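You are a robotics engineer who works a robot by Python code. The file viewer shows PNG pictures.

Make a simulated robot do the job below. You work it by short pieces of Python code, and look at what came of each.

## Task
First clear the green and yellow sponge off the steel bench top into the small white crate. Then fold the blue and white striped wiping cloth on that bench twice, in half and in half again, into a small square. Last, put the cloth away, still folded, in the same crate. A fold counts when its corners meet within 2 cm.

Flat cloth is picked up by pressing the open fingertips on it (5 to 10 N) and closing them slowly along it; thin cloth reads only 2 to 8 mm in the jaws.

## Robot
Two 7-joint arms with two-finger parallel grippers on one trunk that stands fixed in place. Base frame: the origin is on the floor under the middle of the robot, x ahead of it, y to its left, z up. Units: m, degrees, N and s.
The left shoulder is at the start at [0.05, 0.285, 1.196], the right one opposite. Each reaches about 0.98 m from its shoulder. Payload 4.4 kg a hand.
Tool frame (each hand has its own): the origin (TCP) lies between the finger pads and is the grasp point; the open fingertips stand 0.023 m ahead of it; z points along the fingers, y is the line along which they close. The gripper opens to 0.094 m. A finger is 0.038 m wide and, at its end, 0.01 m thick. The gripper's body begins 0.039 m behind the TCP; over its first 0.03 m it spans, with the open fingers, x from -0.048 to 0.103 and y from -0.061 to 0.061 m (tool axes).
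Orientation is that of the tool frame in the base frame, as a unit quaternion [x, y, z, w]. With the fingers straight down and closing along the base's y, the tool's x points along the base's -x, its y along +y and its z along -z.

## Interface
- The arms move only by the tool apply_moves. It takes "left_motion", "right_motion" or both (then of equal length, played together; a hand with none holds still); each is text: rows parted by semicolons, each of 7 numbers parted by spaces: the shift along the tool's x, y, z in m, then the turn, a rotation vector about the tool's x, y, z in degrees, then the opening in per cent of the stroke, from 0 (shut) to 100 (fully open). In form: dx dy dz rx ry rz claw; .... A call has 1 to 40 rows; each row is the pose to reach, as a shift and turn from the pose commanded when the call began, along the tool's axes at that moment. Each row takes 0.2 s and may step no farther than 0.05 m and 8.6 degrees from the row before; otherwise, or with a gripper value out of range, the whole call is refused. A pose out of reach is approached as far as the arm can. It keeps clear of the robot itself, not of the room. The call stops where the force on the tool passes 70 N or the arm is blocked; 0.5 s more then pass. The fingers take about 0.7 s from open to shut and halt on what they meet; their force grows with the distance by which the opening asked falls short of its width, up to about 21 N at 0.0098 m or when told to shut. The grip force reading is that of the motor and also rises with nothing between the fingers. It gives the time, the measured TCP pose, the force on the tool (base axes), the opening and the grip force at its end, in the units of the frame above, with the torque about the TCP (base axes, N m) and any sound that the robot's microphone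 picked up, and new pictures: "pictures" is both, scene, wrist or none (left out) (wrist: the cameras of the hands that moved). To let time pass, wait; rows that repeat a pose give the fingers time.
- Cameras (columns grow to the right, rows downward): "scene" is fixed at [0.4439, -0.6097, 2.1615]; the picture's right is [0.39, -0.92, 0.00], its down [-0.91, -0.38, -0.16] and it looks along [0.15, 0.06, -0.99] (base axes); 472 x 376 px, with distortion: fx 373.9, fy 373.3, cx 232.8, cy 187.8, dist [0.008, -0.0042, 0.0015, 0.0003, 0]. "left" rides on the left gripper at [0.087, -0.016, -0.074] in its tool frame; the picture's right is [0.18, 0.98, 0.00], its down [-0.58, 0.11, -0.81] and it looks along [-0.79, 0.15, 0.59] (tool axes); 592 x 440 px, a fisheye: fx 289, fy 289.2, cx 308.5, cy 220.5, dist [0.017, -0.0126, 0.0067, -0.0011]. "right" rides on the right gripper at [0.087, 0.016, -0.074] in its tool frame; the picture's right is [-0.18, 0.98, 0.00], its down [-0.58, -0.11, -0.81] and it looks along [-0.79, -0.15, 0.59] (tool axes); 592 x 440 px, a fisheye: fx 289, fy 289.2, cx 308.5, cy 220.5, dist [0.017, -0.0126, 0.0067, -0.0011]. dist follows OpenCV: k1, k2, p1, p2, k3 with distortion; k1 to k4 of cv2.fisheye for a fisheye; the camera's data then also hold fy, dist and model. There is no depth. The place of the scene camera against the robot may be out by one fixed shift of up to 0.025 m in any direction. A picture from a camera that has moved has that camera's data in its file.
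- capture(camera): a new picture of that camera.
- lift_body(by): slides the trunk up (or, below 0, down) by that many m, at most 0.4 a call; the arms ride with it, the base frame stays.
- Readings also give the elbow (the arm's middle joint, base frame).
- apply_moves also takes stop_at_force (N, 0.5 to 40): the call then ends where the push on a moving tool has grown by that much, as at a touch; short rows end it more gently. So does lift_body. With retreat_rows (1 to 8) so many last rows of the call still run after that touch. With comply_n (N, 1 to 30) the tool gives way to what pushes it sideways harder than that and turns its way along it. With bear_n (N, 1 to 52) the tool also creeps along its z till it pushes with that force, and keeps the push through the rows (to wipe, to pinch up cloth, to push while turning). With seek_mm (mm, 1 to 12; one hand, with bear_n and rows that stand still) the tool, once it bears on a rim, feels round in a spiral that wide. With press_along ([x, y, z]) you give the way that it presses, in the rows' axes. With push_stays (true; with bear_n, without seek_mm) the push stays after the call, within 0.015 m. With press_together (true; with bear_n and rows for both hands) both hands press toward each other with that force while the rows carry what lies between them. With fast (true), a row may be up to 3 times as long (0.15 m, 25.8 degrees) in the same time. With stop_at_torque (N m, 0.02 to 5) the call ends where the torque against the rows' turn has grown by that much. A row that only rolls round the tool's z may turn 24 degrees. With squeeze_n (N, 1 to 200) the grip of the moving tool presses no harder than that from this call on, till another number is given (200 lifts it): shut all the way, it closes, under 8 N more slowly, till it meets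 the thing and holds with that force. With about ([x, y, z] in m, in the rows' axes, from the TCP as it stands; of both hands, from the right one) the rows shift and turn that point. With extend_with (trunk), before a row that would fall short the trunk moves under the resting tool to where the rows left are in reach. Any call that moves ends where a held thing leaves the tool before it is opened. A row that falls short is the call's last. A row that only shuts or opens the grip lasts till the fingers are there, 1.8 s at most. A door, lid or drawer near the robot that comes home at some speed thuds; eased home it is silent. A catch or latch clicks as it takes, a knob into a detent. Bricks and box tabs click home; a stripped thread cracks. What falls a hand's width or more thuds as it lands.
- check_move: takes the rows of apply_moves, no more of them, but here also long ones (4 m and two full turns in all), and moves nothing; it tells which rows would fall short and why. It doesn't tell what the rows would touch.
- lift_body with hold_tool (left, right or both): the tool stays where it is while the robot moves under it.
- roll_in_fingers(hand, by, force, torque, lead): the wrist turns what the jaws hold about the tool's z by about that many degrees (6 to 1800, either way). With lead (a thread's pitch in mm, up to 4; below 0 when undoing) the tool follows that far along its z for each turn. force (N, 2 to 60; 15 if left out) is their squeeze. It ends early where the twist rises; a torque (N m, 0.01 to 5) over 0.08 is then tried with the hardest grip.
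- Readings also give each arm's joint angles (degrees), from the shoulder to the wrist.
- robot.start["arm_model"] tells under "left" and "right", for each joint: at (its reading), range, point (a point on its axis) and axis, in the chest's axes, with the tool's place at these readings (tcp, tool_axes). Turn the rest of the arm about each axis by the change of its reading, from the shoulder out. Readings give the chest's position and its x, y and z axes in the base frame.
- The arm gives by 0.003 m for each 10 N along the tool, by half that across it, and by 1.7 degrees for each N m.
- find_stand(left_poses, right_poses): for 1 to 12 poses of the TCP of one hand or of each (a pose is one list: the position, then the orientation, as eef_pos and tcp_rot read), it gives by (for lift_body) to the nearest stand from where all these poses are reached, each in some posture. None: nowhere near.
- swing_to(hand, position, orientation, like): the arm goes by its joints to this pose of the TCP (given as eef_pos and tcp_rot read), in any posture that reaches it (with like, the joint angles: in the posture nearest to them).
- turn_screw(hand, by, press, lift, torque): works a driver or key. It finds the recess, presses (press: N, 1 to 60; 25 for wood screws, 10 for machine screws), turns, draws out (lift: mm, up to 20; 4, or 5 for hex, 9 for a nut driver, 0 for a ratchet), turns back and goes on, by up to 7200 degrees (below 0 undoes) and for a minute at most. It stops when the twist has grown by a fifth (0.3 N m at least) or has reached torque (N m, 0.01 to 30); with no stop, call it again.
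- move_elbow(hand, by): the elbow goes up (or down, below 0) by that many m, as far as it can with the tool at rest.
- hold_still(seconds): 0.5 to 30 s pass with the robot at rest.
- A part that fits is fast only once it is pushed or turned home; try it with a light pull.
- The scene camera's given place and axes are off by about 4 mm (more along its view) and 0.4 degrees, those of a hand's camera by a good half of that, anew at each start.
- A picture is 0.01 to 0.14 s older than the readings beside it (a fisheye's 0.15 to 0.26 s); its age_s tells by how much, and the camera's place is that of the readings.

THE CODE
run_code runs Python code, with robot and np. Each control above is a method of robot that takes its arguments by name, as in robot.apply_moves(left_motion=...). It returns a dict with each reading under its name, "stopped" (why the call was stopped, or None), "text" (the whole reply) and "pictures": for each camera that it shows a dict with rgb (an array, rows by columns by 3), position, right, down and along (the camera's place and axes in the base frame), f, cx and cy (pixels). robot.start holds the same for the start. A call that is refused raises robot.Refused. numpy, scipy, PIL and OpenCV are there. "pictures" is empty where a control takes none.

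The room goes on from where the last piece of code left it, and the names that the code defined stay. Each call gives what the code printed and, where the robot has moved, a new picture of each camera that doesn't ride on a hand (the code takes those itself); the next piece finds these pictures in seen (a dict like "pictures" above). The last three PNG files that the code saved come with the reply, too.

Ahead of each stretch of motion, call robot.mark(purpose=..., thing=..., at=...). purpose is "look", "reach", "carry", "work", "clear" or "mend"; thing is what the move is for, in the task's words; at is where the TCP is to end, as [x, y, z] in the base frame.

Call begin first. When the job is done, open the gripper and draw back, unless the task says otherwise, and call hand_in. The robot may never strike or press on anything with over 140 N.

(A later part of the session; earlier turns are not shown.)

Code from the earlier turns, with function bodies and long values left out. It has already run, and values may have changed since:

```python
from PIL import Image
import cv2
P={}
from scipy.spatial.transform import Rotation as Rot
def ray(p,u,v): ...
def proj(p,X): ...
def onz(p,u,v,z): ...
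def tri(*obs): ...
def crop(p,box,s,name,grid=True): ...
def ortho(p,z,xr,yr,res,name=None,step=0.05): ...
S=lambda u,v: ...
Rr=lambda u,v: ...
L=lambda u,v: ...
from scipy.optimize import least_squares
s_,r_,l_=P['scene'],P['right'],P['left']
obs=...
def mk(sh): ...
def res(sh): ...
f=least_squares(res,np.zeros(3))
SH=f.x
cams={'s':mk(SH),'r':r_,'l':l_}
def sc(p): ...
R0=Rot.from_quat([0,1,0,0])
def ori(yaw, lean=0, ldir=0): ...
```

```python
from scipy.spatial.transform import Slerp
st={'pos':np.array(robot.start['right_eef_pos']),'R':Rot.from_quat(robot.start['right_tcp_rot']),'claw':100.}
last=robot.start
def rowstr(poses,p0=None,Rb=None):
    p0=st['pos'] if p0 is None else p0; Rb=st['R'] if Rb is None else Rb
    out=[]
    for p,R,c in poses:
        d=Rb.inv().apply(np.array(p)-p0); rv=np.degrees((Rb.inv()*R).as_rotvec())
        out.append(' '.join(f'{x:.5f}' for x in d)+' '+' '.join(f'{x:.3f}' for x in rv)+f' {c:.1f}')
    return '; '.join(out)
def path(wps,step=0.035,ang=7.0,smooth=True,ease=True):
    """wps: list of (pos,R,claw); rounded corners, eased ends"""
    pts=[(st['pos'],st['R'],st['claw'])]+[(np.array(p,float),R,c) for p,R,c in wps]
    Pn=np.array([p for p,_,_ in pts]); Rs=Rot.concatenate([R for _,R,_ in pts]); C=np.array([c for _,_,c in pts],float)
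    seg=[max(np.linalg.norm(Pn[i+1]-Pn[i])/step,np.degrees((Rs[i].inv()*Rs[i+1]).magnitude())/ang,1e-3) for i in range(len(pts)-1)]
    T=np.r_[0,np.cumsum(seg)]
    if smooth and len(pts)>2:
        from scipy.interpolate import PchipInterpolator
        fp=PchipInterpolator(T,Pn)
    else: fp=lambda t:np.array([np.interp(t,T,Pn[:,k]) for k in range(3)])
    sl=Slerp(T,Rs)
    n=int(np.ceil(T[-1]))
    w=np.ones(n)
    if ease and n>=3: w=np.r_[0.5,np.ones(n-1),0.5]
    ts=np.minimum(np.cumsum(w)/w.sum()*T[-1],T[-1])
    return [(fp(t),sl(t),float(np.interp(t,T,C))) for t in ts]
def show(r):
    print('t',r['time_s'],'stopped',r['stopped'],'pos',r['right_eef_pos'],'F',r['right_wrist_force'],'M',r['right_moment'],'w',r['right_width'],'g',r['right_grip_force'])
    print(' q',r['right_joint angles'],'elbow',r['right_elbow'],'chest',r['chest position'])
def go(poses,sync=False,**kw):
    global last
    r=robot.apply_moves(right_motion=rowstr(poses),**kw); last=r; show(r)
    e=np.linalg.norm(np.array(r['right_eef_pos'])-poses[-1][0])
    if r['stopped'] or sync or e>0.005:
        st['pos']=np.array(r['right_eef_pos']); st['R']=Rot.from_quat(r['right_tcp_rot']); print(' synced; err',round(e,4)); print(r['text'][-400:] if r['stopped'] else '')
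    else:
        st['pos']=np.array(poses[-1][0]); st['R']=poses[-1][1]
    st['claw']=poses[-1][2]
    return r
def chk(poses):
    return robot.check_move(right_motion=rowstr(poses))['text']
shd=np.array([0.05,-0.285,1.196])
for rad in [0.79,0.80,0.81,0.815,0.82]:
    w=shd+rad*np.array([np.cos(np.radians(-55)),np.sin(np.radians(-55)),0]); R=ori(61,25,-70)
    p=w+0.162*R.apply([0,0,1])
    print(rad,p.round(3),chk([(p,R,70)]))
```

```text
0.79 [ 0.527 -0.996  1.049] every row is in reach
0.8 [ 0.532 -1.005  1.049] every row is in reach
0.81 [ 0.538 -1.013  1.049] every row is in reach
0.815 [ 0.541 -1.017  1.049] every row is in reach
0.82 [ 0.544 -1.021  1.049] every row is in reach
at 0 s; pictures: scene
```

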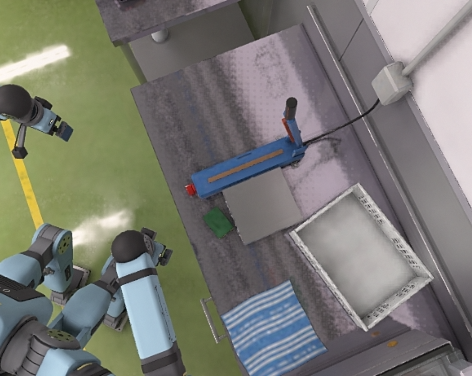

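```python
for rad in [0.825,0.83,0.84,0.86]:
    w=shd+rad*np.array([np.cos(np.radians(-55)),np.sin(np.radians(-55)),0]); R=ori(61,25,-70)
    p=w+0.162*R.apply([0,0,1])
    print(rad,p.round(3),chk([(p,R,70)]))
am=robot.start['arm_model']['right']
def fk(q,chest):
    Rm=np.eye(3); t=np.zeros(3); pts=[]
    for i in range(7):
        a=np.array(am['axis'][i]); a=a/np.linalg.norm(a); p=np.array(am['point'][i])
        pts.append(Rm@p+t+chest)
        Ri=Rot.from_rotvec(a*np.radians(q[i]-am['at'][i])).as_matrix()
        t=t+Rm@(p-Ri@p); Rm=Rm@Ri
    return Rm@np.array(am['tcp'])+t+chest, Rm@np.array(am['tool_axes']).T, pts
for e in [2,5,10,15,20,30,40]:
    q=list(am['at']); q[3]=e; _,_,pts=fk(q,np.zeros(3)); print(e,np.linalg.norm(pts[5]-pts[1]))
```

```text
0.825 [ 0.547 -1.025  1.049] right hand would fall short: row 1 (row 1: joint 1 at its end (1 is at the shoulder); short by 0.022 m and 2.0 degrees; no clear posture reaches the last pose from here; with extend_with the robot looks for a place from which the rows are in reach)
0.83 [ 0.549 -1.029  1.049] right hand would fall short: row 1 (row 1: joint 1 at its end (1 is at the shoulder); short by 0.029 m and 3.0 degrees; no clear posture reaches the last pose from here; with extend_with the robot looks for a place from which the rows are in reach)
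0.84 [ 0.555 -1.037  1.049] right hand would fall short: row 1 (row 1: joint 1 at its end (1 is at the shoulder); short by 0.041 m and 4.0 degrees; no clear posture reaches the last pose from here; with extend_with the robot looks for a place from which the rows are in reach)
0.86 [ 0.567 -1.054  1.049] right hand would fall short: row 1 (row 1: joint 1 at its end (1 is at the shoulder); short by 0.063 m and 6.0 degrees; no clear posture reaches the last pose from here; with extend_with the robot looks for a place from which the rows are in reach)
2 0.8205702273794531
5 0.8209627915035976
10 0.8203675232906499
15 0.8182115698372687
20 0.8144990425114176
30 0.8024355412405347
40 0.7842690053306036
at 0 s; pictures: scene
```

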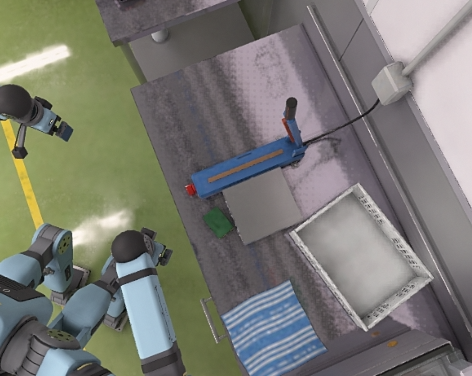

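```python
sl_=np.array([0.486,0.874,0]); ss_=np.array([0.874,-0.486,0]); spc=np.array([0.523,-0.518,0.])
g=spc+0.012*sl_-0.004*ss_
robot.mark(purpose='reach',thing='green and yellow sponge',at=[g[0],g[1],0.88])
r=robot.lift_body(by=-0.12); show(r); print(r['left_eef_pos'])
st['pos']=np.array(r['right_eef_pos']); st['R']=Rot.from_quat(r['right_tcp_rot'])
ps=path([([g[0]-0.03,g[1]+0.02,1.01],ori(48),88),([g[0],g[1],0.945],ori(61),82)])
print(len(ps),chk(ps))
r=go(ps)
def wr(name='w.png',s=2):
    p=robot.capture(camera='right')['pictures']['right']
    im=Image.fromarray(p['rgb']); im.resize((im.width*s,im.height*s),Image.LANCZOS).save(name); return p
p1=wr()
ortho(p1,0.881,(0.42,0.66),(-0.66,-0.40),0.0003,'a.png',step=0.02)
```

```text
t 2.1 stopped None pos [0.3801, -0.398, 1.0884] F [-0.1, -1.0, -0.5] M [0.02, 0.0, 0.02] w 0.0939 g 0.0
 q [-1.1, 117.7, 18.1, 128.9, 121.6, -84.7, 42.2] elbow [0.0742, -0.6551, 1.275] chest [-0.0001, 0.0002, 1.0771]
[0.576, -0.0136, 1.0818]
10 every row is in reach
t 4.9 stopped None pos [0.5253, -0.5069, 0.9453] F [-0.3, -0.3, 0.2] M [0.03, 0.01, 0.01] w 0.0776 g 0.1
 q [-34.2, 116.3, 23.5, 106.3, 107.5, -71.7, -34.6] elbow [0.1741, -0.6611, 1.2261] chest [0.0001, 0.0001, 1.077]
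at 5 s; pictures: scene, w.png, a.png
```

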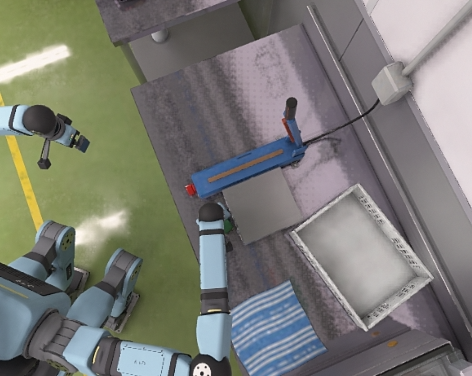

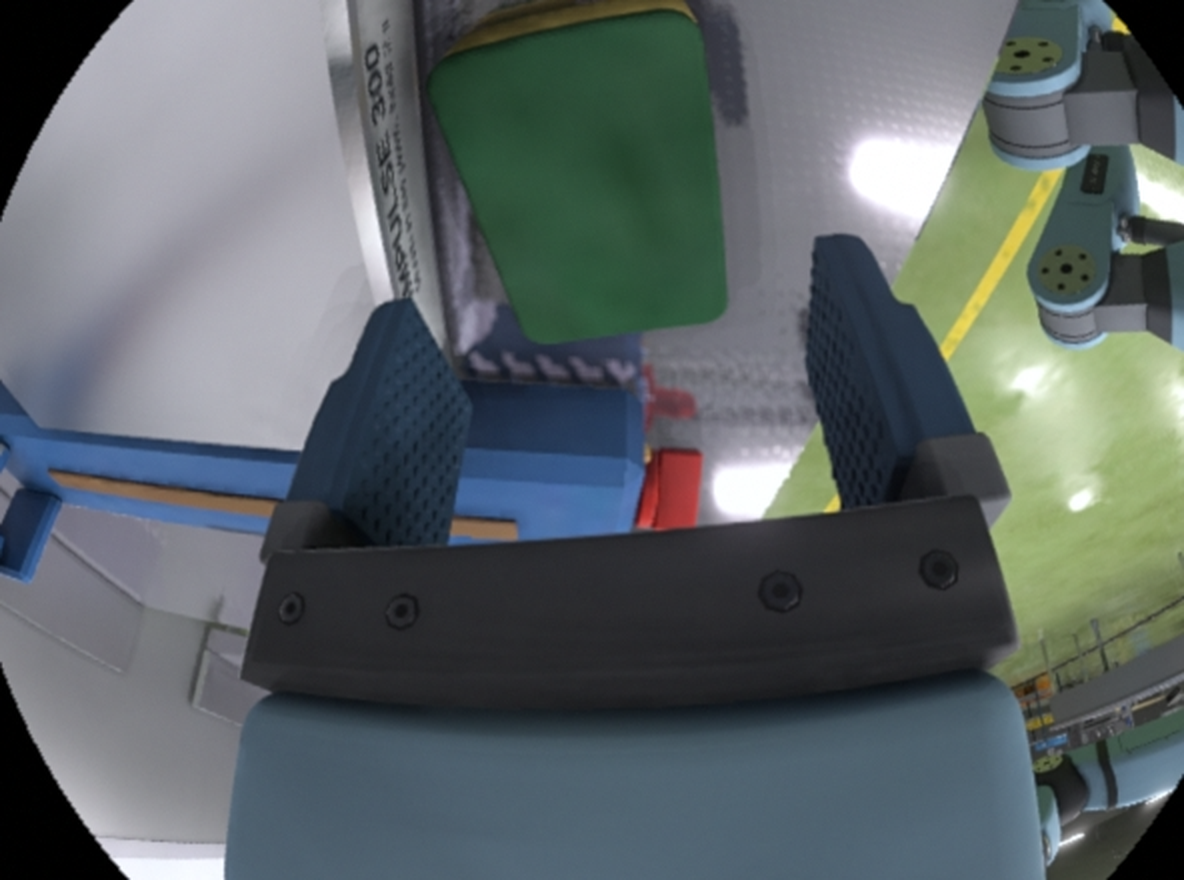

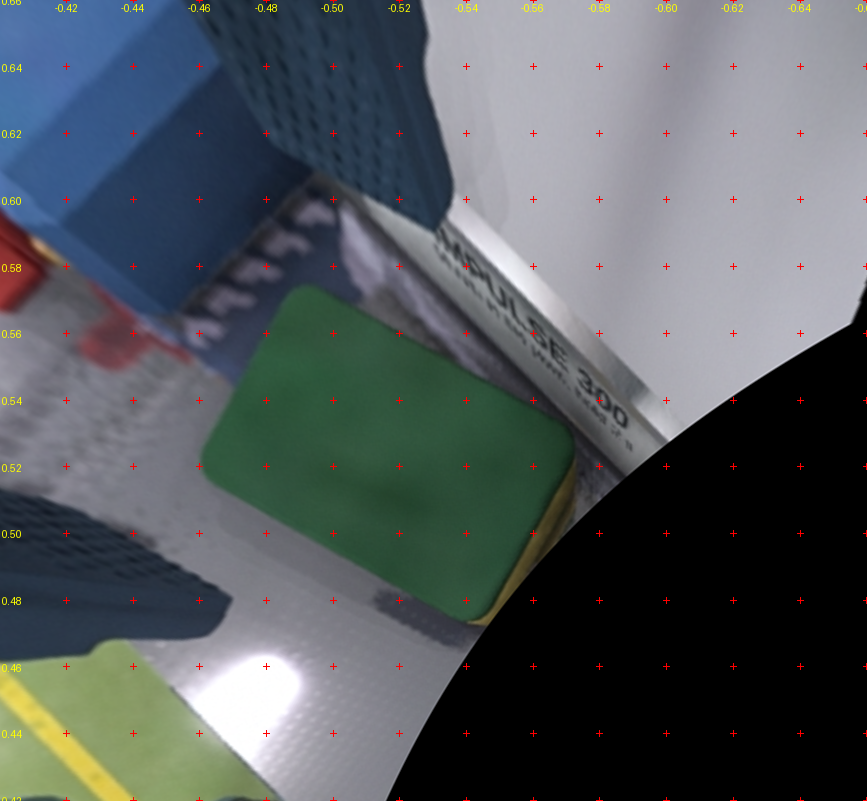

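```python
W=lambda p,u,v,z:onz(p,(u+.5)/2-.5,(v+.5)/2-.5,z)
spc=np.array([0.524,-0.517,0.])
def loc(X): return round(float((X-spc)@sl_),4),round(float((X-spc)@ss_),4)
print('top edge',[loc(W(p1,u,v,0.902)) for u,v in [(352,20),(362,140),(385,250)]])
print('foot',[loc(W(p1,u,v,0.85)) for u,v in [(415,20),(424,150),(438,270),(452,350)]])
print('sponge far',[loc(W(p1,u,v,0.881)) for u,v in [(431,95),(470,200),(522,325)]])
print('sponge near',[loc(W(p1,u,v,0.881)) for u,v in [(700,40),(716,170),(727,300)]])
print('ends',[loc(W(p1,u,v,0.881)) for u,v in [(570,28),(630,333)]])
# finger thickness in tool frame
Rt=Rot.from_quat(last['right_tcp_rot']); pt=np.array(last['right_eef_pos'])
def tool_on_x(p,u,v,x):
    o,d=ray(p,(u+.5)/2-.5,(v+.5)/2-.5); o=Rt.inv().apply(o-pt); d=Rt.inv().apply(d); return (o+d*(x-o[0])/d[0]).round(4)
print([tool_on_x(p1,u,v,0.019) for u,v in [(815,238),(858,237),(897,298),(914,306),(975,432),(990,436),(1008,495),(410,299),(380,305),(347,374),(332,381),(287,500),(262,555)]])
```

```text
top edge [(-0.0676, 0.0343), (-0.0406, 0.0434), (-0.0104, 0.0513)]
foot [(-0.0564, 0.041), (-0.0145, 0.0535), (0.0329, 0.0673), (0.0738, 0.0782)]
sponge far [(-0.0402, 0.0323), (-0.0078, 0.0328), (0.0403, 0.0324)]
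sponge near [(-0.0402, -0.0333), (-0.0043, -0.0336), (0.0413, -0.0337)]
ends [(-0.0481, -0.0047), (0.0504, -0.0015)]
[array([0.019 , 0.0452, 0.0208]), array([0.019 , 0.0541, 0.0201]), array([0.019 , 0.0557, 0.0008]), array([ 0.019 ,  0.0581, -0.0017]), array([ 0.019 ,  0.0588, -0.0295]), array([ 0.019 ,  0.061 , -0.0305]), array([ 0.019 ,  0.0602, -0.0405]), array([ 0.019 , -0.0412,  0.0209]), array([ 0.019 , -0.0491,  0.0212]), array([ 0.019 , -0.0506,  0.0004]), array([ 0.019 , -0.0541, -0.0008]), array([ 0.019 , -0.0546, -0.0289]), array([ 0.019 , -0.0567, -0.0399])]
at 5 s; pictures: none, as the robot has not moved
```

```python
g=spc+0.017*sl_-0.0005*ss_
ps=path([([g[0],g[1],0.925],ori(61),82),([g[0],g[1],0.882],ori(61),82)],step=0.015)
r=go(ps,stop_at_force=8)
if not r['stopped']:
    r=go([(st['pos'],st['R'],0)],squeeze_n=9)
p2=wr()
```

```text
t 7.8 stopped None pos [0.5325, -0.5026, 0.8805] F [-0.1, -0.2, 0.0] M [0.01, 0.03, 0.0] w 0.0776 g 0.0
 q [-42.5, 118.2, 23.4, 105.3, 105.2, -63.8, -33.4] elbow [0.2005, -0.6513, 1.2173] chest [0.0002, -0.0, 1.077]
t 9.5 stopped None pos [0.5324, -0.5025, 0.8808] F [0.1, -0.3, 0.6] M [-0.01, -0.03, -0.01] w 0.0554 g 5.5
 q [-42.5, 118.2, 23.4, 105.3, 105.2, -63.8, -33.4] elbow [0.2005, -0.6513, 1.2173] chest [0.0001, 0.0001, 1.077]
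at 10 s; pictures: scene, w.png
```

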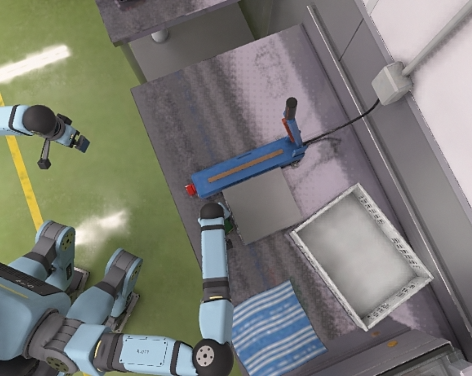

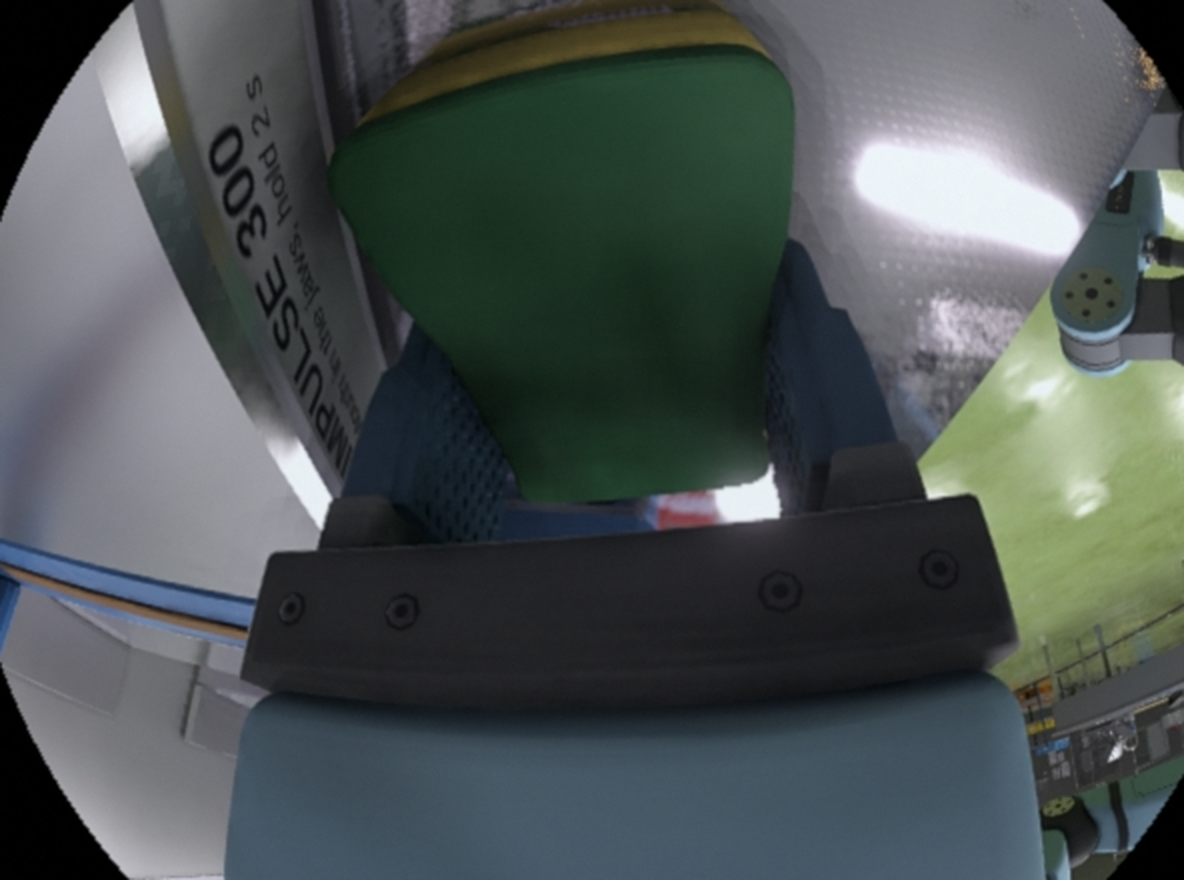

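```python
CO=np.array([0.590,-0.770,0]); cs=np.array([-0.523,-0.852,0]); cd=np.array([0.852,-0.523,0])
def cr(s,d,z): return CO+s*cs+d*cd+np.array([0,0,z])
def wd(p,R): return np.linalg.norm(np.array(p)-0.162*R.apply([0,0,1])-np.array([0.05,-0.285,1.077]))
tp=cr(0.064,0.082,1.0); Rp=ori(58.5,7,-35)
print(wd(tp,Rp), wd(cr(0.064,0.082,0.888),ori(58.5,4,-35)))
robot.mark(purpose='carry',thing='green and yellow sponge',at=list(cr(0.064,0.082,0.888)))
p0=st['pos']
ps=path([(p0+[-0.004,0.0,0.06],ori(61),0),(p0+[0.005,-0.06,0.125],ori(61),0),([0.585,-0.74,1.015],ori(59,5,-35),0),(tp,Rp,0)])
print(len(ps),chk(ps))
r=go(ps)
p3=wr()
ortho(p3,0.948,(0.45,0.85),(-1.05,-0.65),0.0005,'a.png')
```

```text
0.8043699145512998 0.8087587435013488
15 every row is in reach
t 13.0 stopped None pos [0.6276, -0.8673, 1.0009] F [0.4, 0.0, 0.6] M [0.01, 0.0, 0.02] w 0.0485 g 7.8
 q [-65.6, 125.8, 35.3, 27.8, 126.5, -80.8, -92.8] elbow [0.2906, -0.6193, 1.168] chest [0.0001, 0.0001, 1.077]
at 13 s; pictures: scene, w.png, a.png
```

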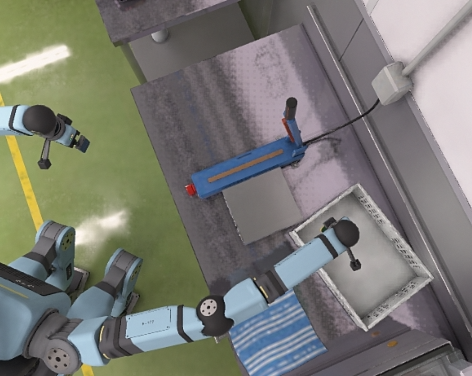

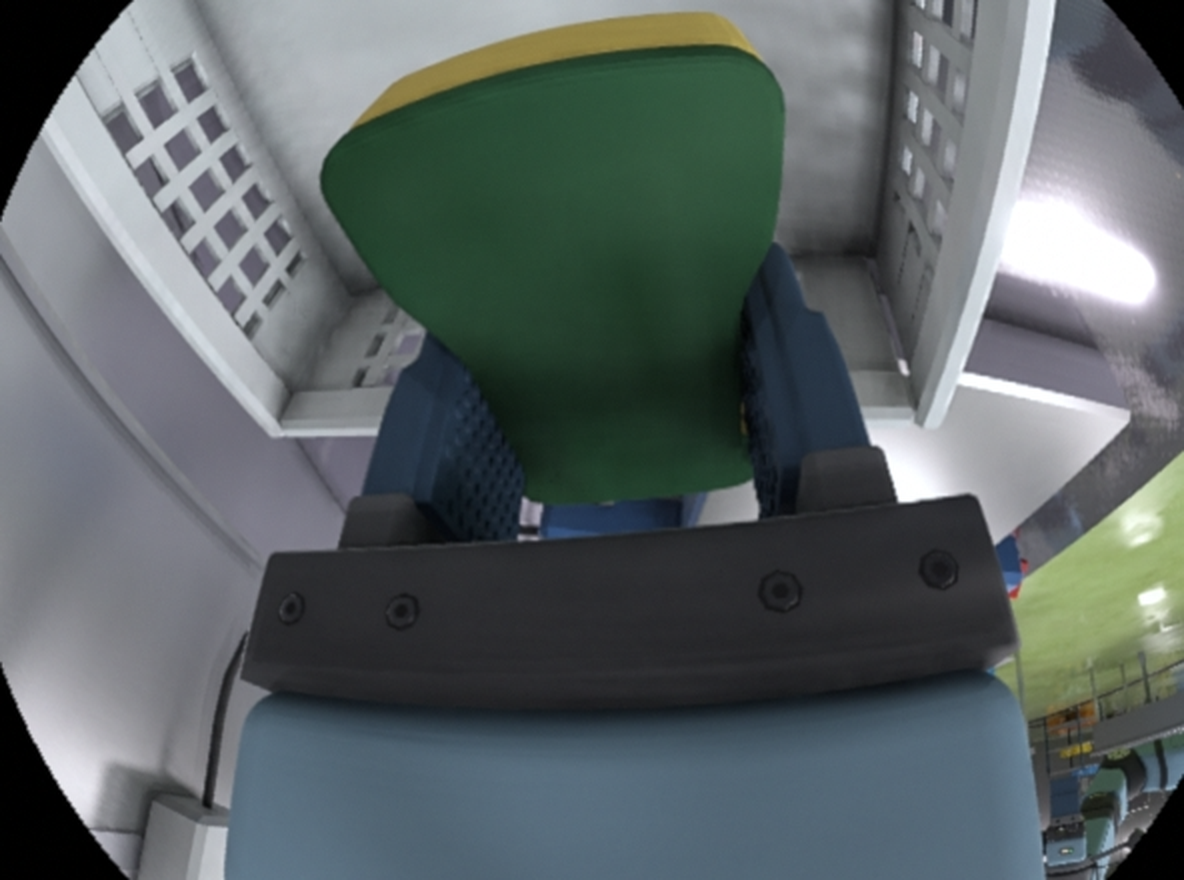

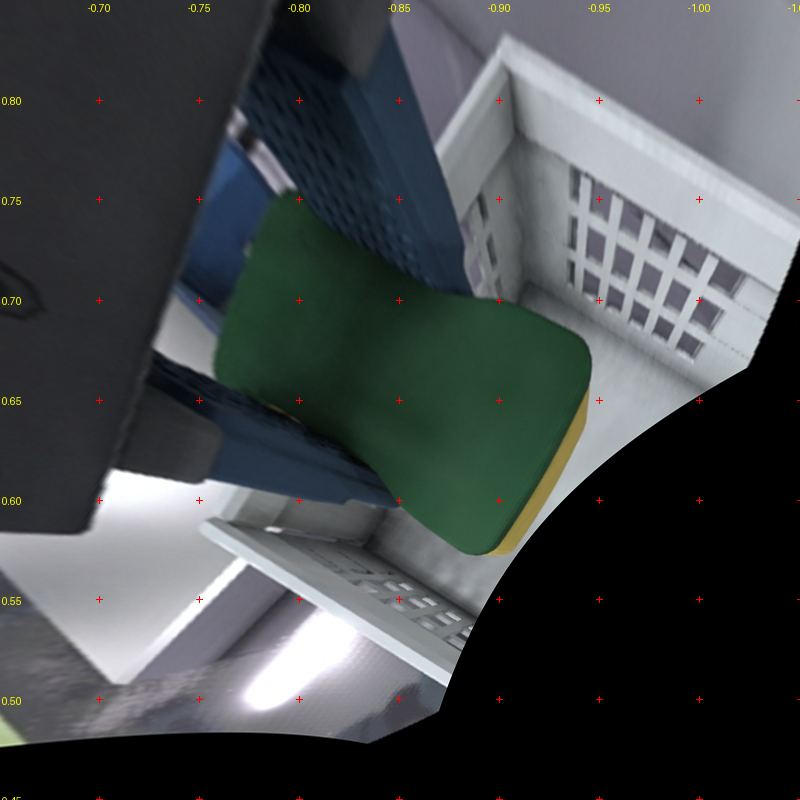

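```python
Rq=ori(58.5,4,-35)
ps=path([(cr(0.062,0.082,0.90),Rq,0)],step=0.03)
print(chk(ps))
r=go(ps)
r=go(path([(cr(0.062,0.082,0.883),Rq,0)],step=0.006),stop_at_force=2.5)
p4=wr()
```

```text
right hand would fall short: row 4, 5 (row 4: joint 1, 5 at its end (1 is at the shoulder); short by 0.026 m and 1.0 degrees; another posture of the arm reaches the last pose; with extend_with the robot looks for a place from which the rows are in reach)
t 14.1 stopped None pos [0.6244, -0.8643, 0.9383] F [0.4, -1.0, 0.7] M [0.01, 0.05, -0.01] w 0.0485 g 7.8
 q [-65.9, 132.6, -0.3, 30.7, 162.8, -71.1, -99.5] elbow [0.3195, -0.5901, 1.1742] chest [0.0, 0.0012, 1.075]
 synced; err 0.0384

t 15.0 stopped None pos [0.6266, -0.8632, 0.9302] F [-0.2, 0.0, 0.1] M [0.02, 0.01, -0.01] w 0.0485 g 8.0
 q [-66.1, 132.4, 0.1, 31.4, 162.4, -70.3, -99.3] elbow [0.318, -0.595, 1.1694] chest [0.0002, 0.0013, 1.0749]
 synced; err 0.0473
at 15 s; pictures: scene, w.png
```

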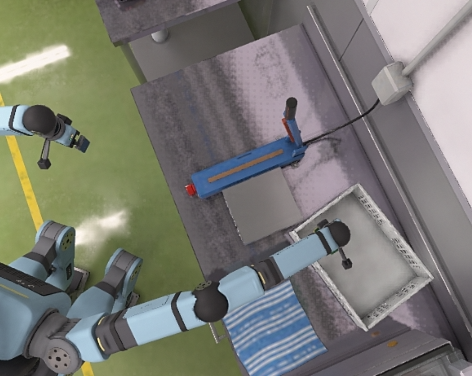

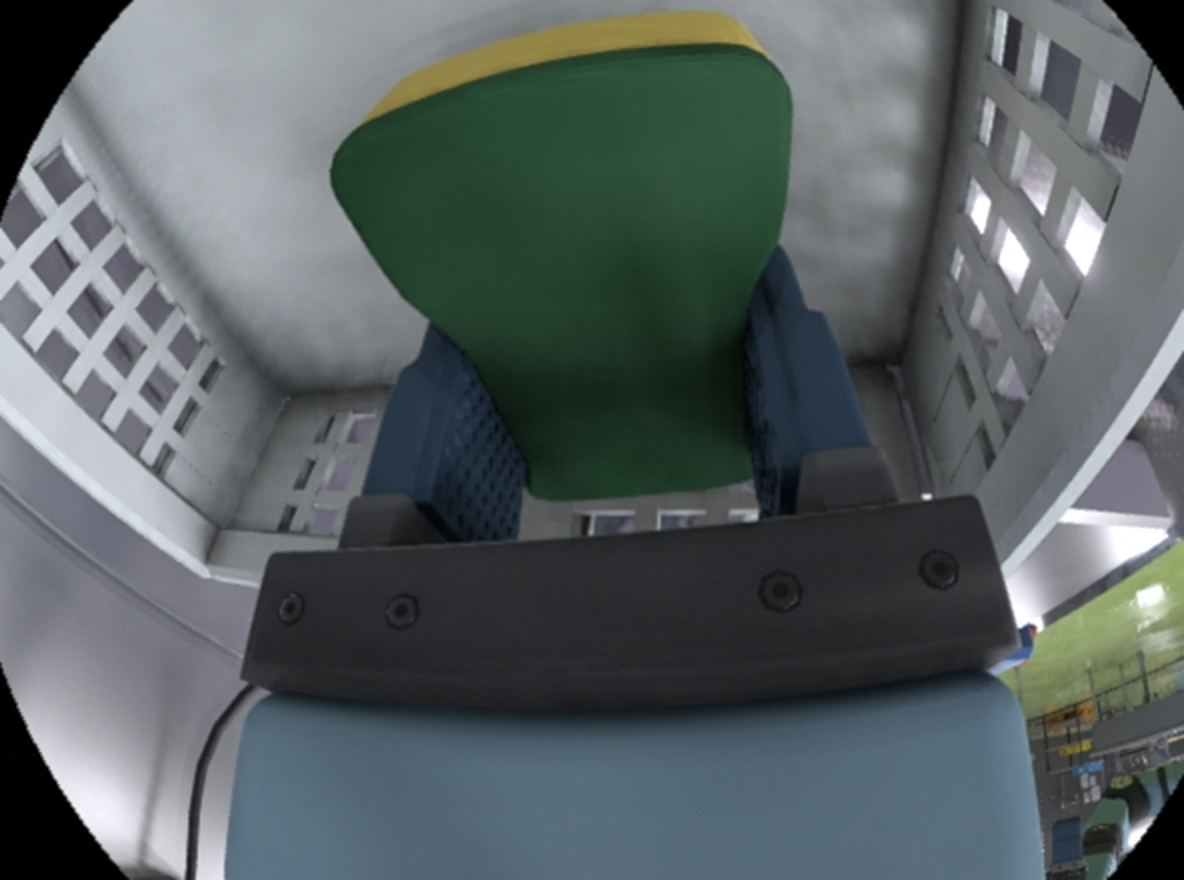

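```python
print((Rot.from_quat(last['right_tcp_rot'])*Rq.inv()).as_rotvec(degrees=True), (st['pos']-CO)@cs,(st['pos']-CO)@cd)
r=robot.lift_body(by=-0.047,stop_at_force=2.5); show(r); last=r
st['pos']=np.array(r['right_eef_pos']); st['R']=Rot.from_quat(r['right_tcp_rot'])
print(r['trunk travel left (down, up)'])
p4=wr()
```

```text
[-1.14535267 -1.1418206   0.11180903] 0.06026459999999991 0.07992680000000003
t 18.1 stopped the force on the tool changed by as much as was asked; the commanded pose is now the measured one pos [0.6244, -0.8639, 0.8924] F [-0.3, 0.5, -0.3] M [-0.01, -0.01, 0.0] w 0.0485 g 8.0
 q [-66.2, 132.8, -1.3, 31.4, 164.0, -70.2, -99.7] elbow [0.3198, -0.5944, 1.1325] chest [0.0001, -0.0006, 1.035]
[-0.115, 0.449]
at 18 s; pictures: scene, w.png
```

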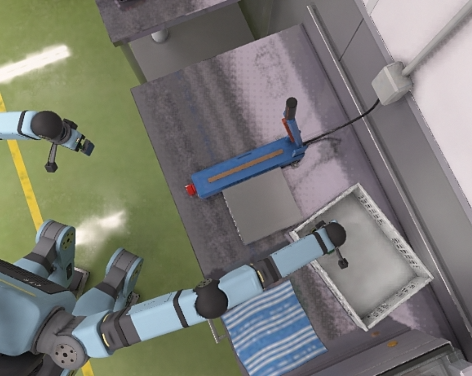

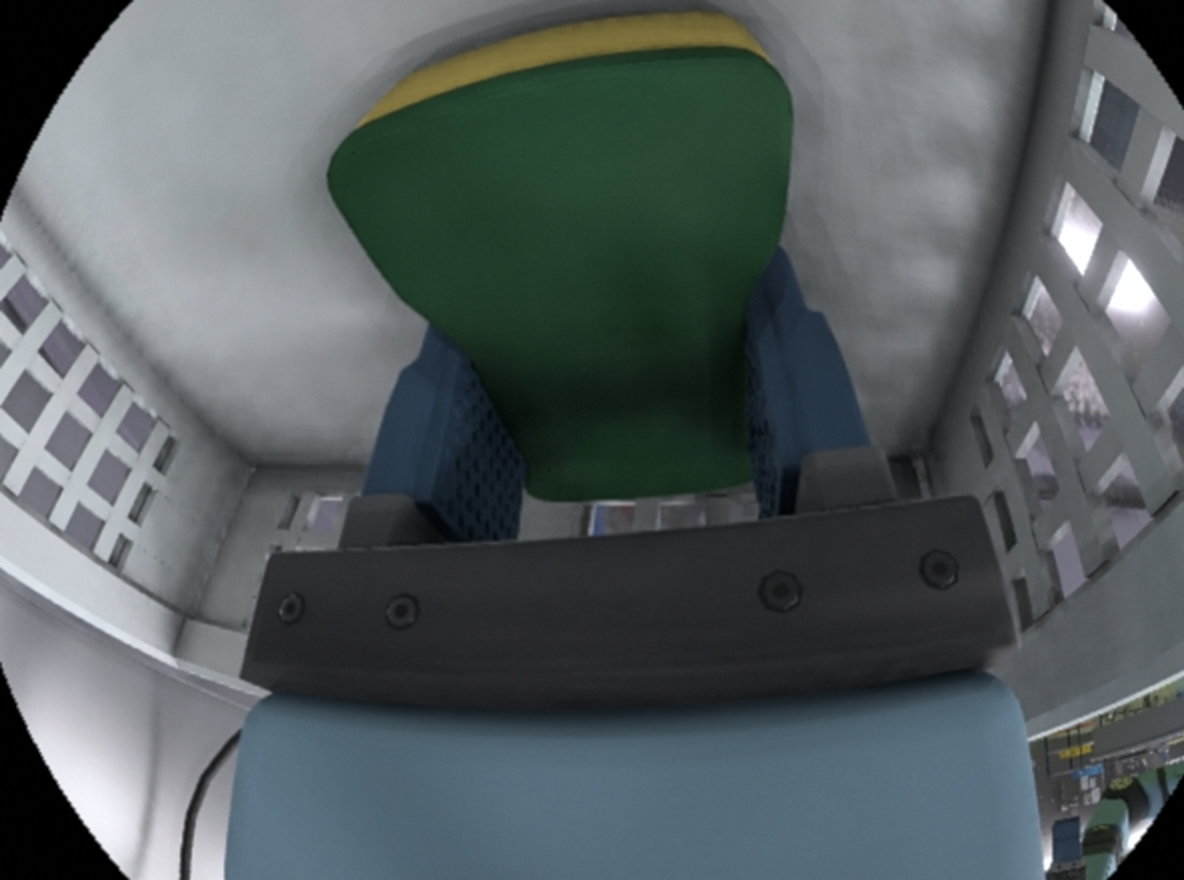

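```python
H=lambda p,u,v:(p,(u+.5)/2-.5,(v+.5)/2-.5)
print(tri(H(p3,352,294),H(p4,252,467)),tri(H(p3,873,256),H(p4,925,456)))
print(tri(H(p3,352,294),H(p4,252,467),(sc(s_),353,195)))
print('rim',tri(H(p3,277,436),H(p4,176,666),(sc(s_),358,183)))
print(tri(H(p3,928,428),(sc(s_),289,232.7)))
```

```text
(array([ 0.81174594, -0.9035191 ,  0.86078012]), [0.0003, 0.0003]) (array([ 0.58689581, -0.76545923,  0.86212602]), [0.0009, 0.0009])
(array([ 0.79285948, -0.90877974,  0.87331864]), [0.0042, 0.0058, 0.0071])
rim (array([ 0.8176571 , -0.90079604,  0.95289734]), [0.0006, 0.0017, 0.0023])
(array([ 0.58315338, -0.74929607,  0.94662888]), [0.0053, 0.0053])
at 18 s; pictures: none, as the robot has not moved
```

```python
U=np.array([-1,-1,0])/np.sqrt(2); V=np.array([1,-1,0])/np.sqrt(2)
uv=lambda X:(round(float(np.dot(X,U)),4),round(float(np.dot(X,V)),4),round(float(X[2]),4))
def B(u,v,z): return u*U+v*V+np.array([0,0,z])
s0=sc(s_)
for h in np.arange(0.03,0.08,0.01):
    print(round(h,2),uv(onz(s0,391.5,343.3,0.85+h)),uv(onz(s0,375,333.3,0.85-h)))
print('foot',uv(onz(s0,410,328.3,0.85)),uv(onz(s0,310,375,0.85)),uv(onz(s0,350,356.5,0.85)))
for z in [0.95,1.0,1.05,1.1]: print('top',uv(onz(s0,448,341,z)),uv(onz(s0,374,375,z)))
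print('cloth',[uv(onz(s0,u,v,0.852)) for u,v in [(289.7,279.7),(327,350),(220,315.5),(249.5,375)]])
print('edge',[uv(onz(s0,u,v,0.85)) for u,v in [(130,88.7),(180,215),(243,375)]])
ortho(s0,0.85,(0.0,0.6),(-1.35,-0.55),0.0008,'a.png')
```

```text
0.03 (0.5752, 1.1127, 0.88) (0.547, 1.092, 0.82)
0.04 (0.5715, 1.1099, 0.89) (0.5503, 1.0945, 0.81)
0.05 (0.5678, 1.1071, 0.9) (0.5536, 1.0971, 0.8)
0.06 (0.5642, 1.1042, 0.91) (0.5569, 1.0996, 0.79)
0.07 (0.5605, 1.1014, 0.92) (0.5602, 1.1022, 0.78)
foot (0.5668, 1.1997, 0.85) (0.5738, 0.8296, 0.85) (0.5716, 0.9757, 0.85)
top (0.6087, 1.2566, 0.95) (0.6112, 1.0032, 0.95)
top (0.5879, 1.2358, 1.0) (0.5903, 0.9927, 1.0)
top (0.5672, 1.2149, 1.05) (0.5694, 0.9823, 1.05)
top (0.5464, 1.194, 1.1) (0.5485, 0.9718, 1.1)
cloth [(0.2696, 0.8906, 0.852), (0.5239, 0.9135, 0.852), (0.288, 0.626, 0.852), (0.498, 0.6457, 0.852)]
edge [(-0.5935, 0.619, 0.85), (-0.0803, 0.6224, 0.85), (0.4905, 0.6258, 0.85)]
at 18 s; pictures: a.png
```

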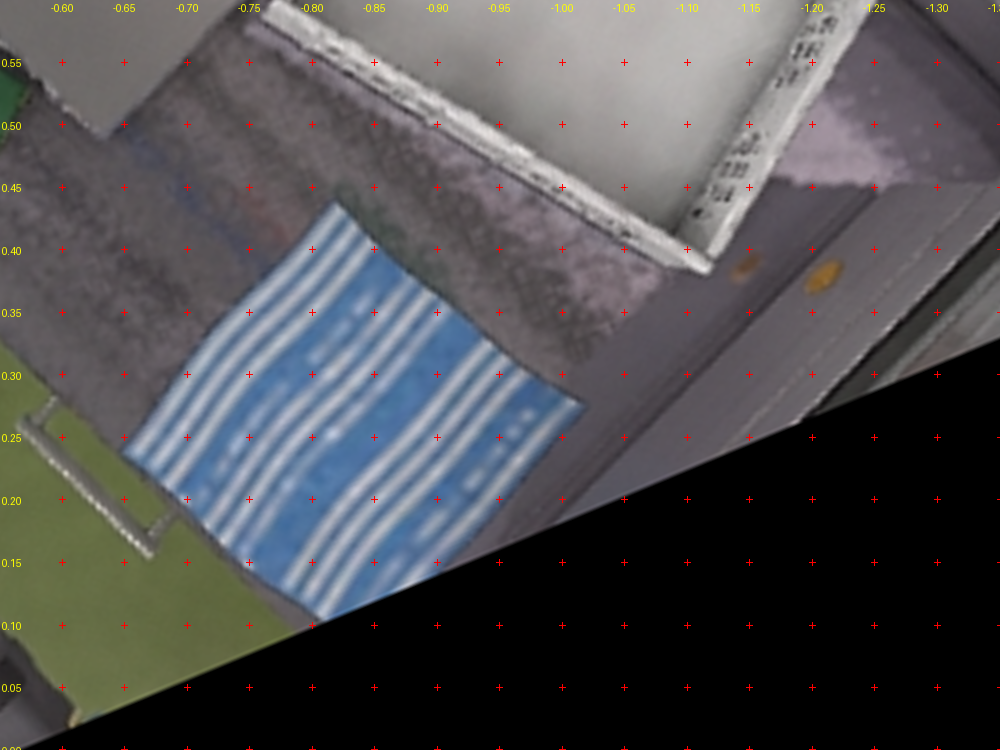

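```python
def ok(ps):
    t=chk(ps); 
    if 'every row' not in t: print(t)
    return 'every row' in t
robot.mark(purpose='clear',thing='green and yellow sponge',at=list(st['pos']+[0,0,0.11]))
p0=st['pos'].copy(); Ra=st['R']
ps=[(p0,Ra,82)]
r=go(ps,squeeze_n=200)
ps1=path([(p0+[-0.003,0.003,0.05],Ra,82),(p0+[-0.02,0.015,0.105],ori(56,5,-40),80),(B(0.22,0.90,1.03),ori(15),65),(B(0.27,0.77,0.99),ori(-32),50),(B(0.283,0.76,0.94),ori(-40),42)],ang=8)
print(len(ps1),ok(ps1))
for p,R,c in ps1: print(uv(p),round(c))
```

```text
t 19.0 stopped None pos [0.6238, -0.8644, 0.889] F [0.4, -0.6, 0.3] M [0.0, 0.0, -0.06] w 0.0773 g 0.1
 q [-66.3, 132.8, -1.3, 31.5, 164.0, -70.1, -99.7] elbow [0.3198, -0.5944, 1.1325] chest [0.0001, -0.0006, 1.035]
17 True
(0.1693, 1.0518, 0.9098) 82
(0.1694, 1.048, 0.9436) 82
(0.1708, 1.0378, 0.9807) 81
(0.1742, 1.0225, 1.001) 79
(0.1806, 1.0023, 1.0112) 76
(0.1897, 0.9775, 1.0193) 73
(0.2002, 0.9506, 1.0252) 71
(0.2109, 0.9236, 1.0288) 68
(0.2204, 0.899, 1.03) 65
(0.2287, 0.8747, 1.0287) 62
(0.2368, 0.8491, 1.0251) 60
(0.2448, 0.8239, 1.0193) 57
(0.2529, 0.801, 1.0113) 55
(0.2613, 0.7824, 1.0014) 52
(0.2703, 0.7697, 0.9895) 50
(0.2789, 0.7622, 0.9596) 45
(0.283, 0.76, 0.94) 42
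at 19 s; pictures: scene
```

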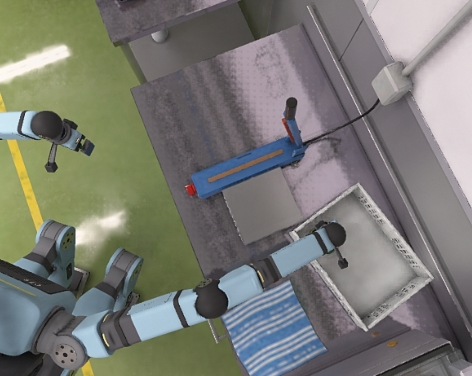

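```python
r=go(ps1[:4]+ps1[4:5]) if False else None
robot.mark(purpose='reach',thing='blue and white striped wiping cloth',at=list(B(0.283,0.76,0.875)))
r=go(ps1)
print(uv(r['right_elbow']))
p5=wr()
def orthoB(p,z,ur,vr,res,name,step=0.02):
    from PIL import ImageDraw
    us=np.arange(ur[0],ur[1],res); vs=np.arange(vr[1],vr[0],-res)
    Ug,Vg=np.meshgrid(us,vs); pts=Ug.reshape(-1,1)*U+Vg.reshape(-1,1)*V+np.array([0,0,z])
    m=proj(p,pts).astype(np.float32)
    out=cv2.remap(p['rgb'],m[:,0].reshape(Ug.shape),m[:,1].reshape(Ug.shape),cv2.INTER_CUBIC)
    im=Image.fromarray(out); d=ImageDraw.Draw(im)
    for v in np.arange(np.ceil(vr[0]/step)*step,vr[1],step):
        rr=(vr[1]-v)/res; d.text((2,rr-5),f'{v:.2f}',fill='yellow')
        for u in np.arange(np.ceil(ur[0]/step)*step,ur[1],step):
            c=(u-ur[0])/res; d.line([c-2,rr,c+2,rr],fill='red'); d.line([c,rr-2,c,rr+2],fill='red')
    for u in np.arange(np.ceil(ur[0]/step)*step,ur[1],step): d.text(((u-ur[0])/res-10,2),f'{u:.2f}',fill='yellow')
    im.save(name); return out
orthoB(p5,0.852,(0.1,0.62),(0.58,1.0),0.0005,'a.png')
```

```text
t 23.3 stopped None pos [0.3373, -0.7379, 0.9373] F [-0.3, 0.4, -0.4] M [0.03, 0.0, -0.02] w 0.0397 g 0.1
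 q [11.4, 131.0, -44.9, 103.3, 129.5, -58.6, 20.7] elbow [0.0114, -0.6073, 1.2977] chest [0.0001, -0.0006, 1.0345]
(0.4214, 0.4375, 1.2977)
at 23 s; pictures: scene, w.png, a.png
```

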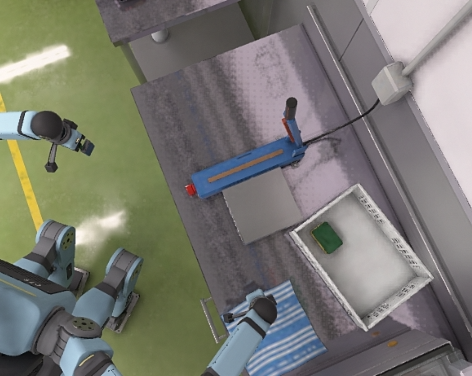

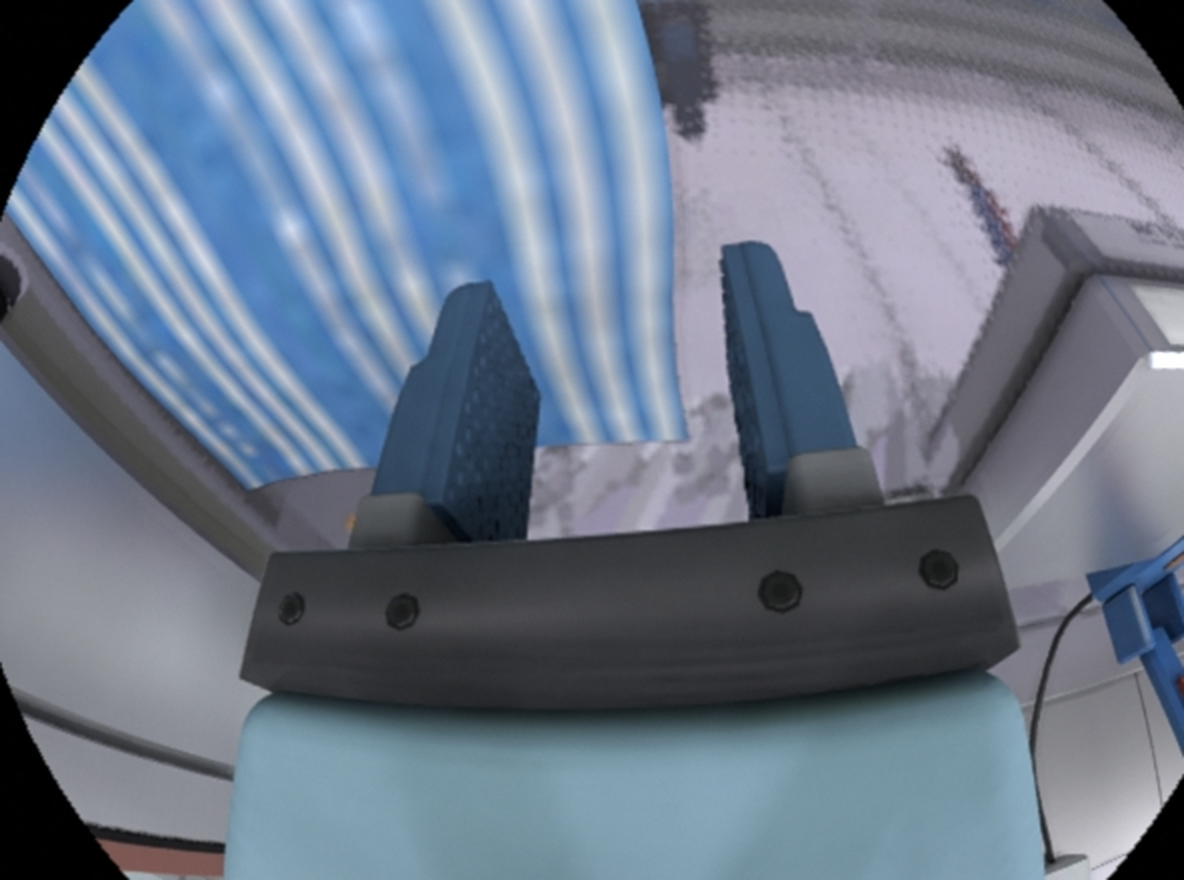

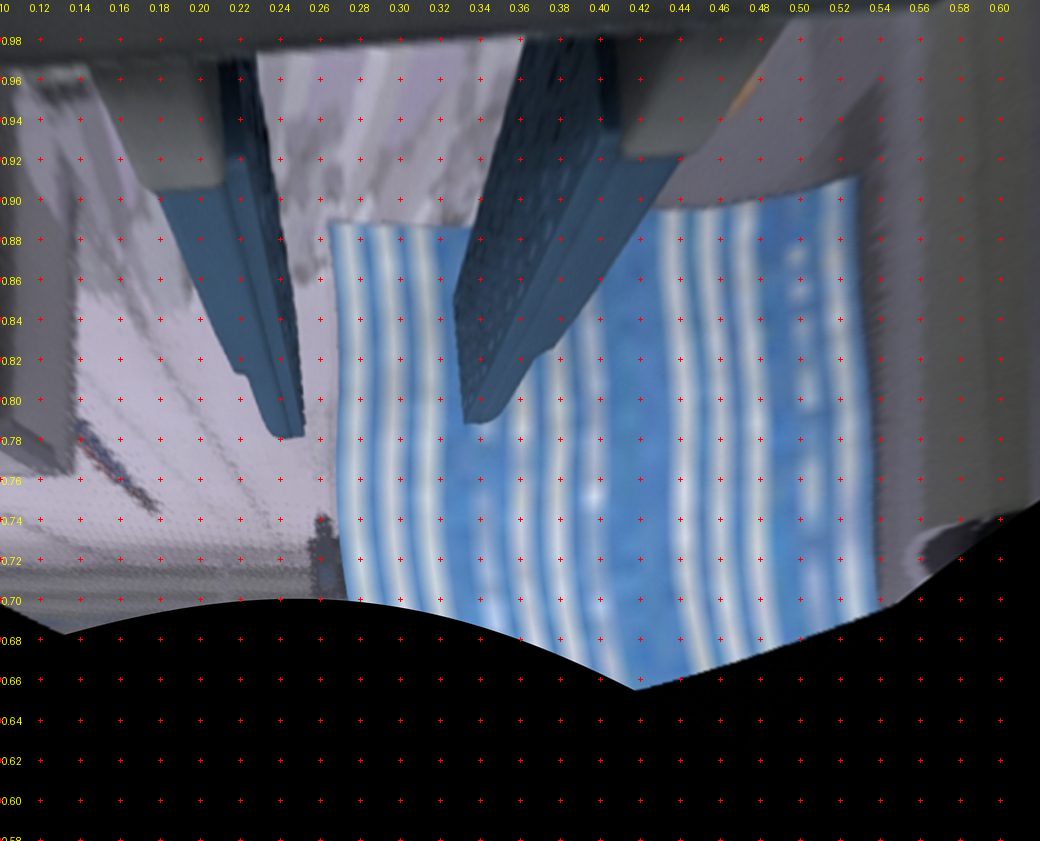

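```python
def sync(r=None):
    r=r or last
    st['pos']=np.array(r['right_eef_pos']); st['R']=Rot.from_quat(r['right_tcp_rot'])
sync(); print((st['R']*ori(-40).inv()).as_rotvec(degrees=True))
Rg=ori(-41)
ps=path([(B(0.297,0.760,0.905),Rg,42),(B(0.297,0.760,0.881),Rg,42)],step=0.02)
if ok(ps):
    r=go(ps)
    rows=[(st['pos'],Rg,42)]*6
    r=go(rows,bear_n=7,sync=True)
    pa=wr('a.png')
```

```text
[ 0.46994138 -0.0490923   0.12190348]
t 24.5 stopped None pos [0.3264, -0.7475, 0.8803] F [0.0, 0.5, -0.3] M [-0.01, -0.01, -0.02] w 0.0397 g 0.1
 q [8.8, 127.5, -48.4, 103.8, 126.0, -52.0, 22.7] elbow [0.0281, -0.6273, 1.2816] chest [0.0001, -0.0007, 1.0352]
t 25.8 stopped None pos [0.3276, -0.7466, 0.8742] F [-0.7, -0.4, 8.3] M [0.12, 0.0, 0.04] w 0.0394 g 0.1
 q [8.7, 126.8, -48.6, 103.6, 125.5, -51.4, 22.9] elbow [0.0285, -0.6283, 1.2763] chest [0.0001, 0.0004, 1.0365]
 synced; err 0.0069
at 26 s; pictures: scene, a.png
```

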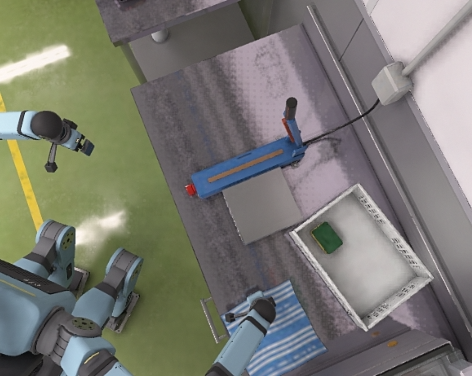

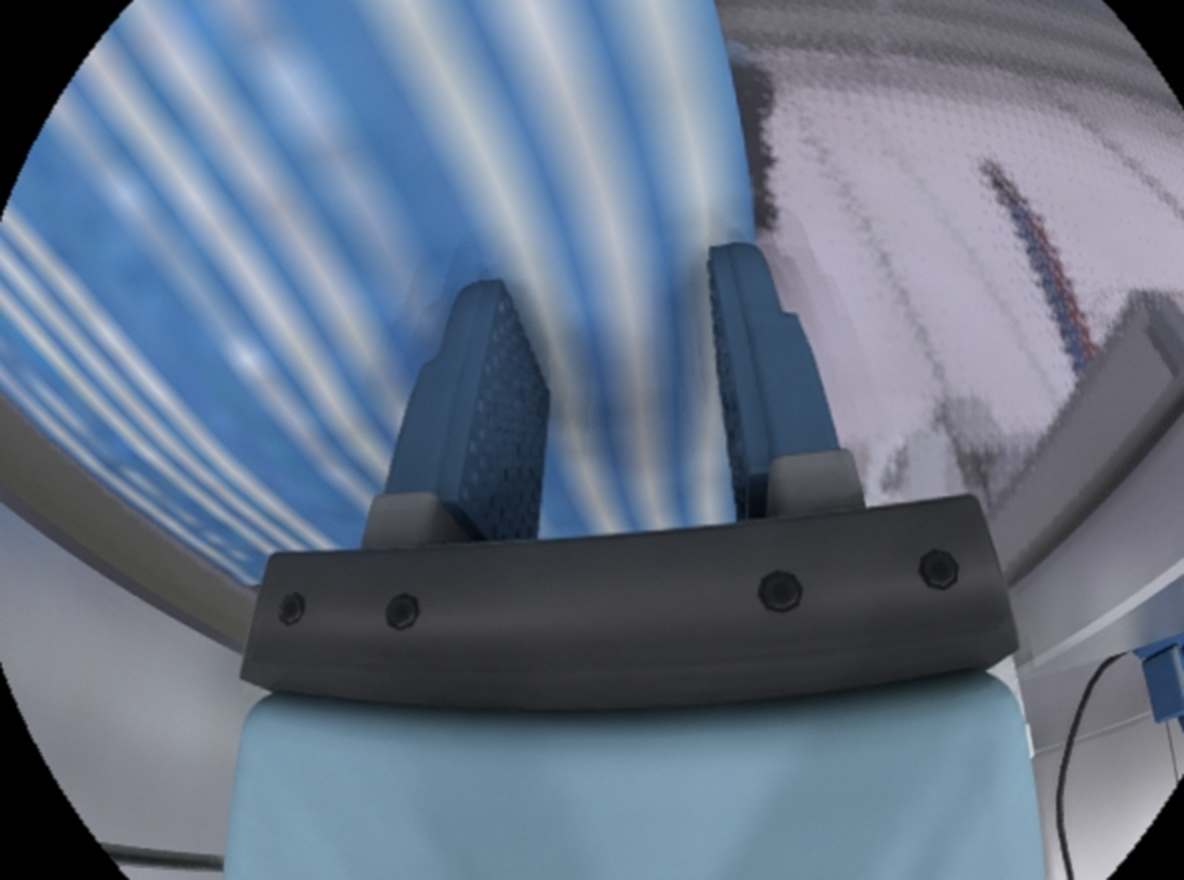

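```python
rows=[(st['pos'],st['R'],c) for c in [37,32,27,22,17,12,7,0,0,0]]
r=go(rows,bear_n=7,sync=True)
pa=wr('a.png')
```

```text
t 29.7 stopped None pos [0.3276, -0.7467, 0.8742] F [-0.6, 0.0, 8.5] M [0.06, 0.05, 0.01] w 0.0022 g 20.7
 q [8.8, 126.7, -48.5, 103.6, 125.1, -51.6, 23.0] elbow [0.0269, -0.6294, 1.2728] chest [-0.0, 0.0003, 1.0364]
 synced; err 0.0001
at 30 s; pictures: scene, a.png
```

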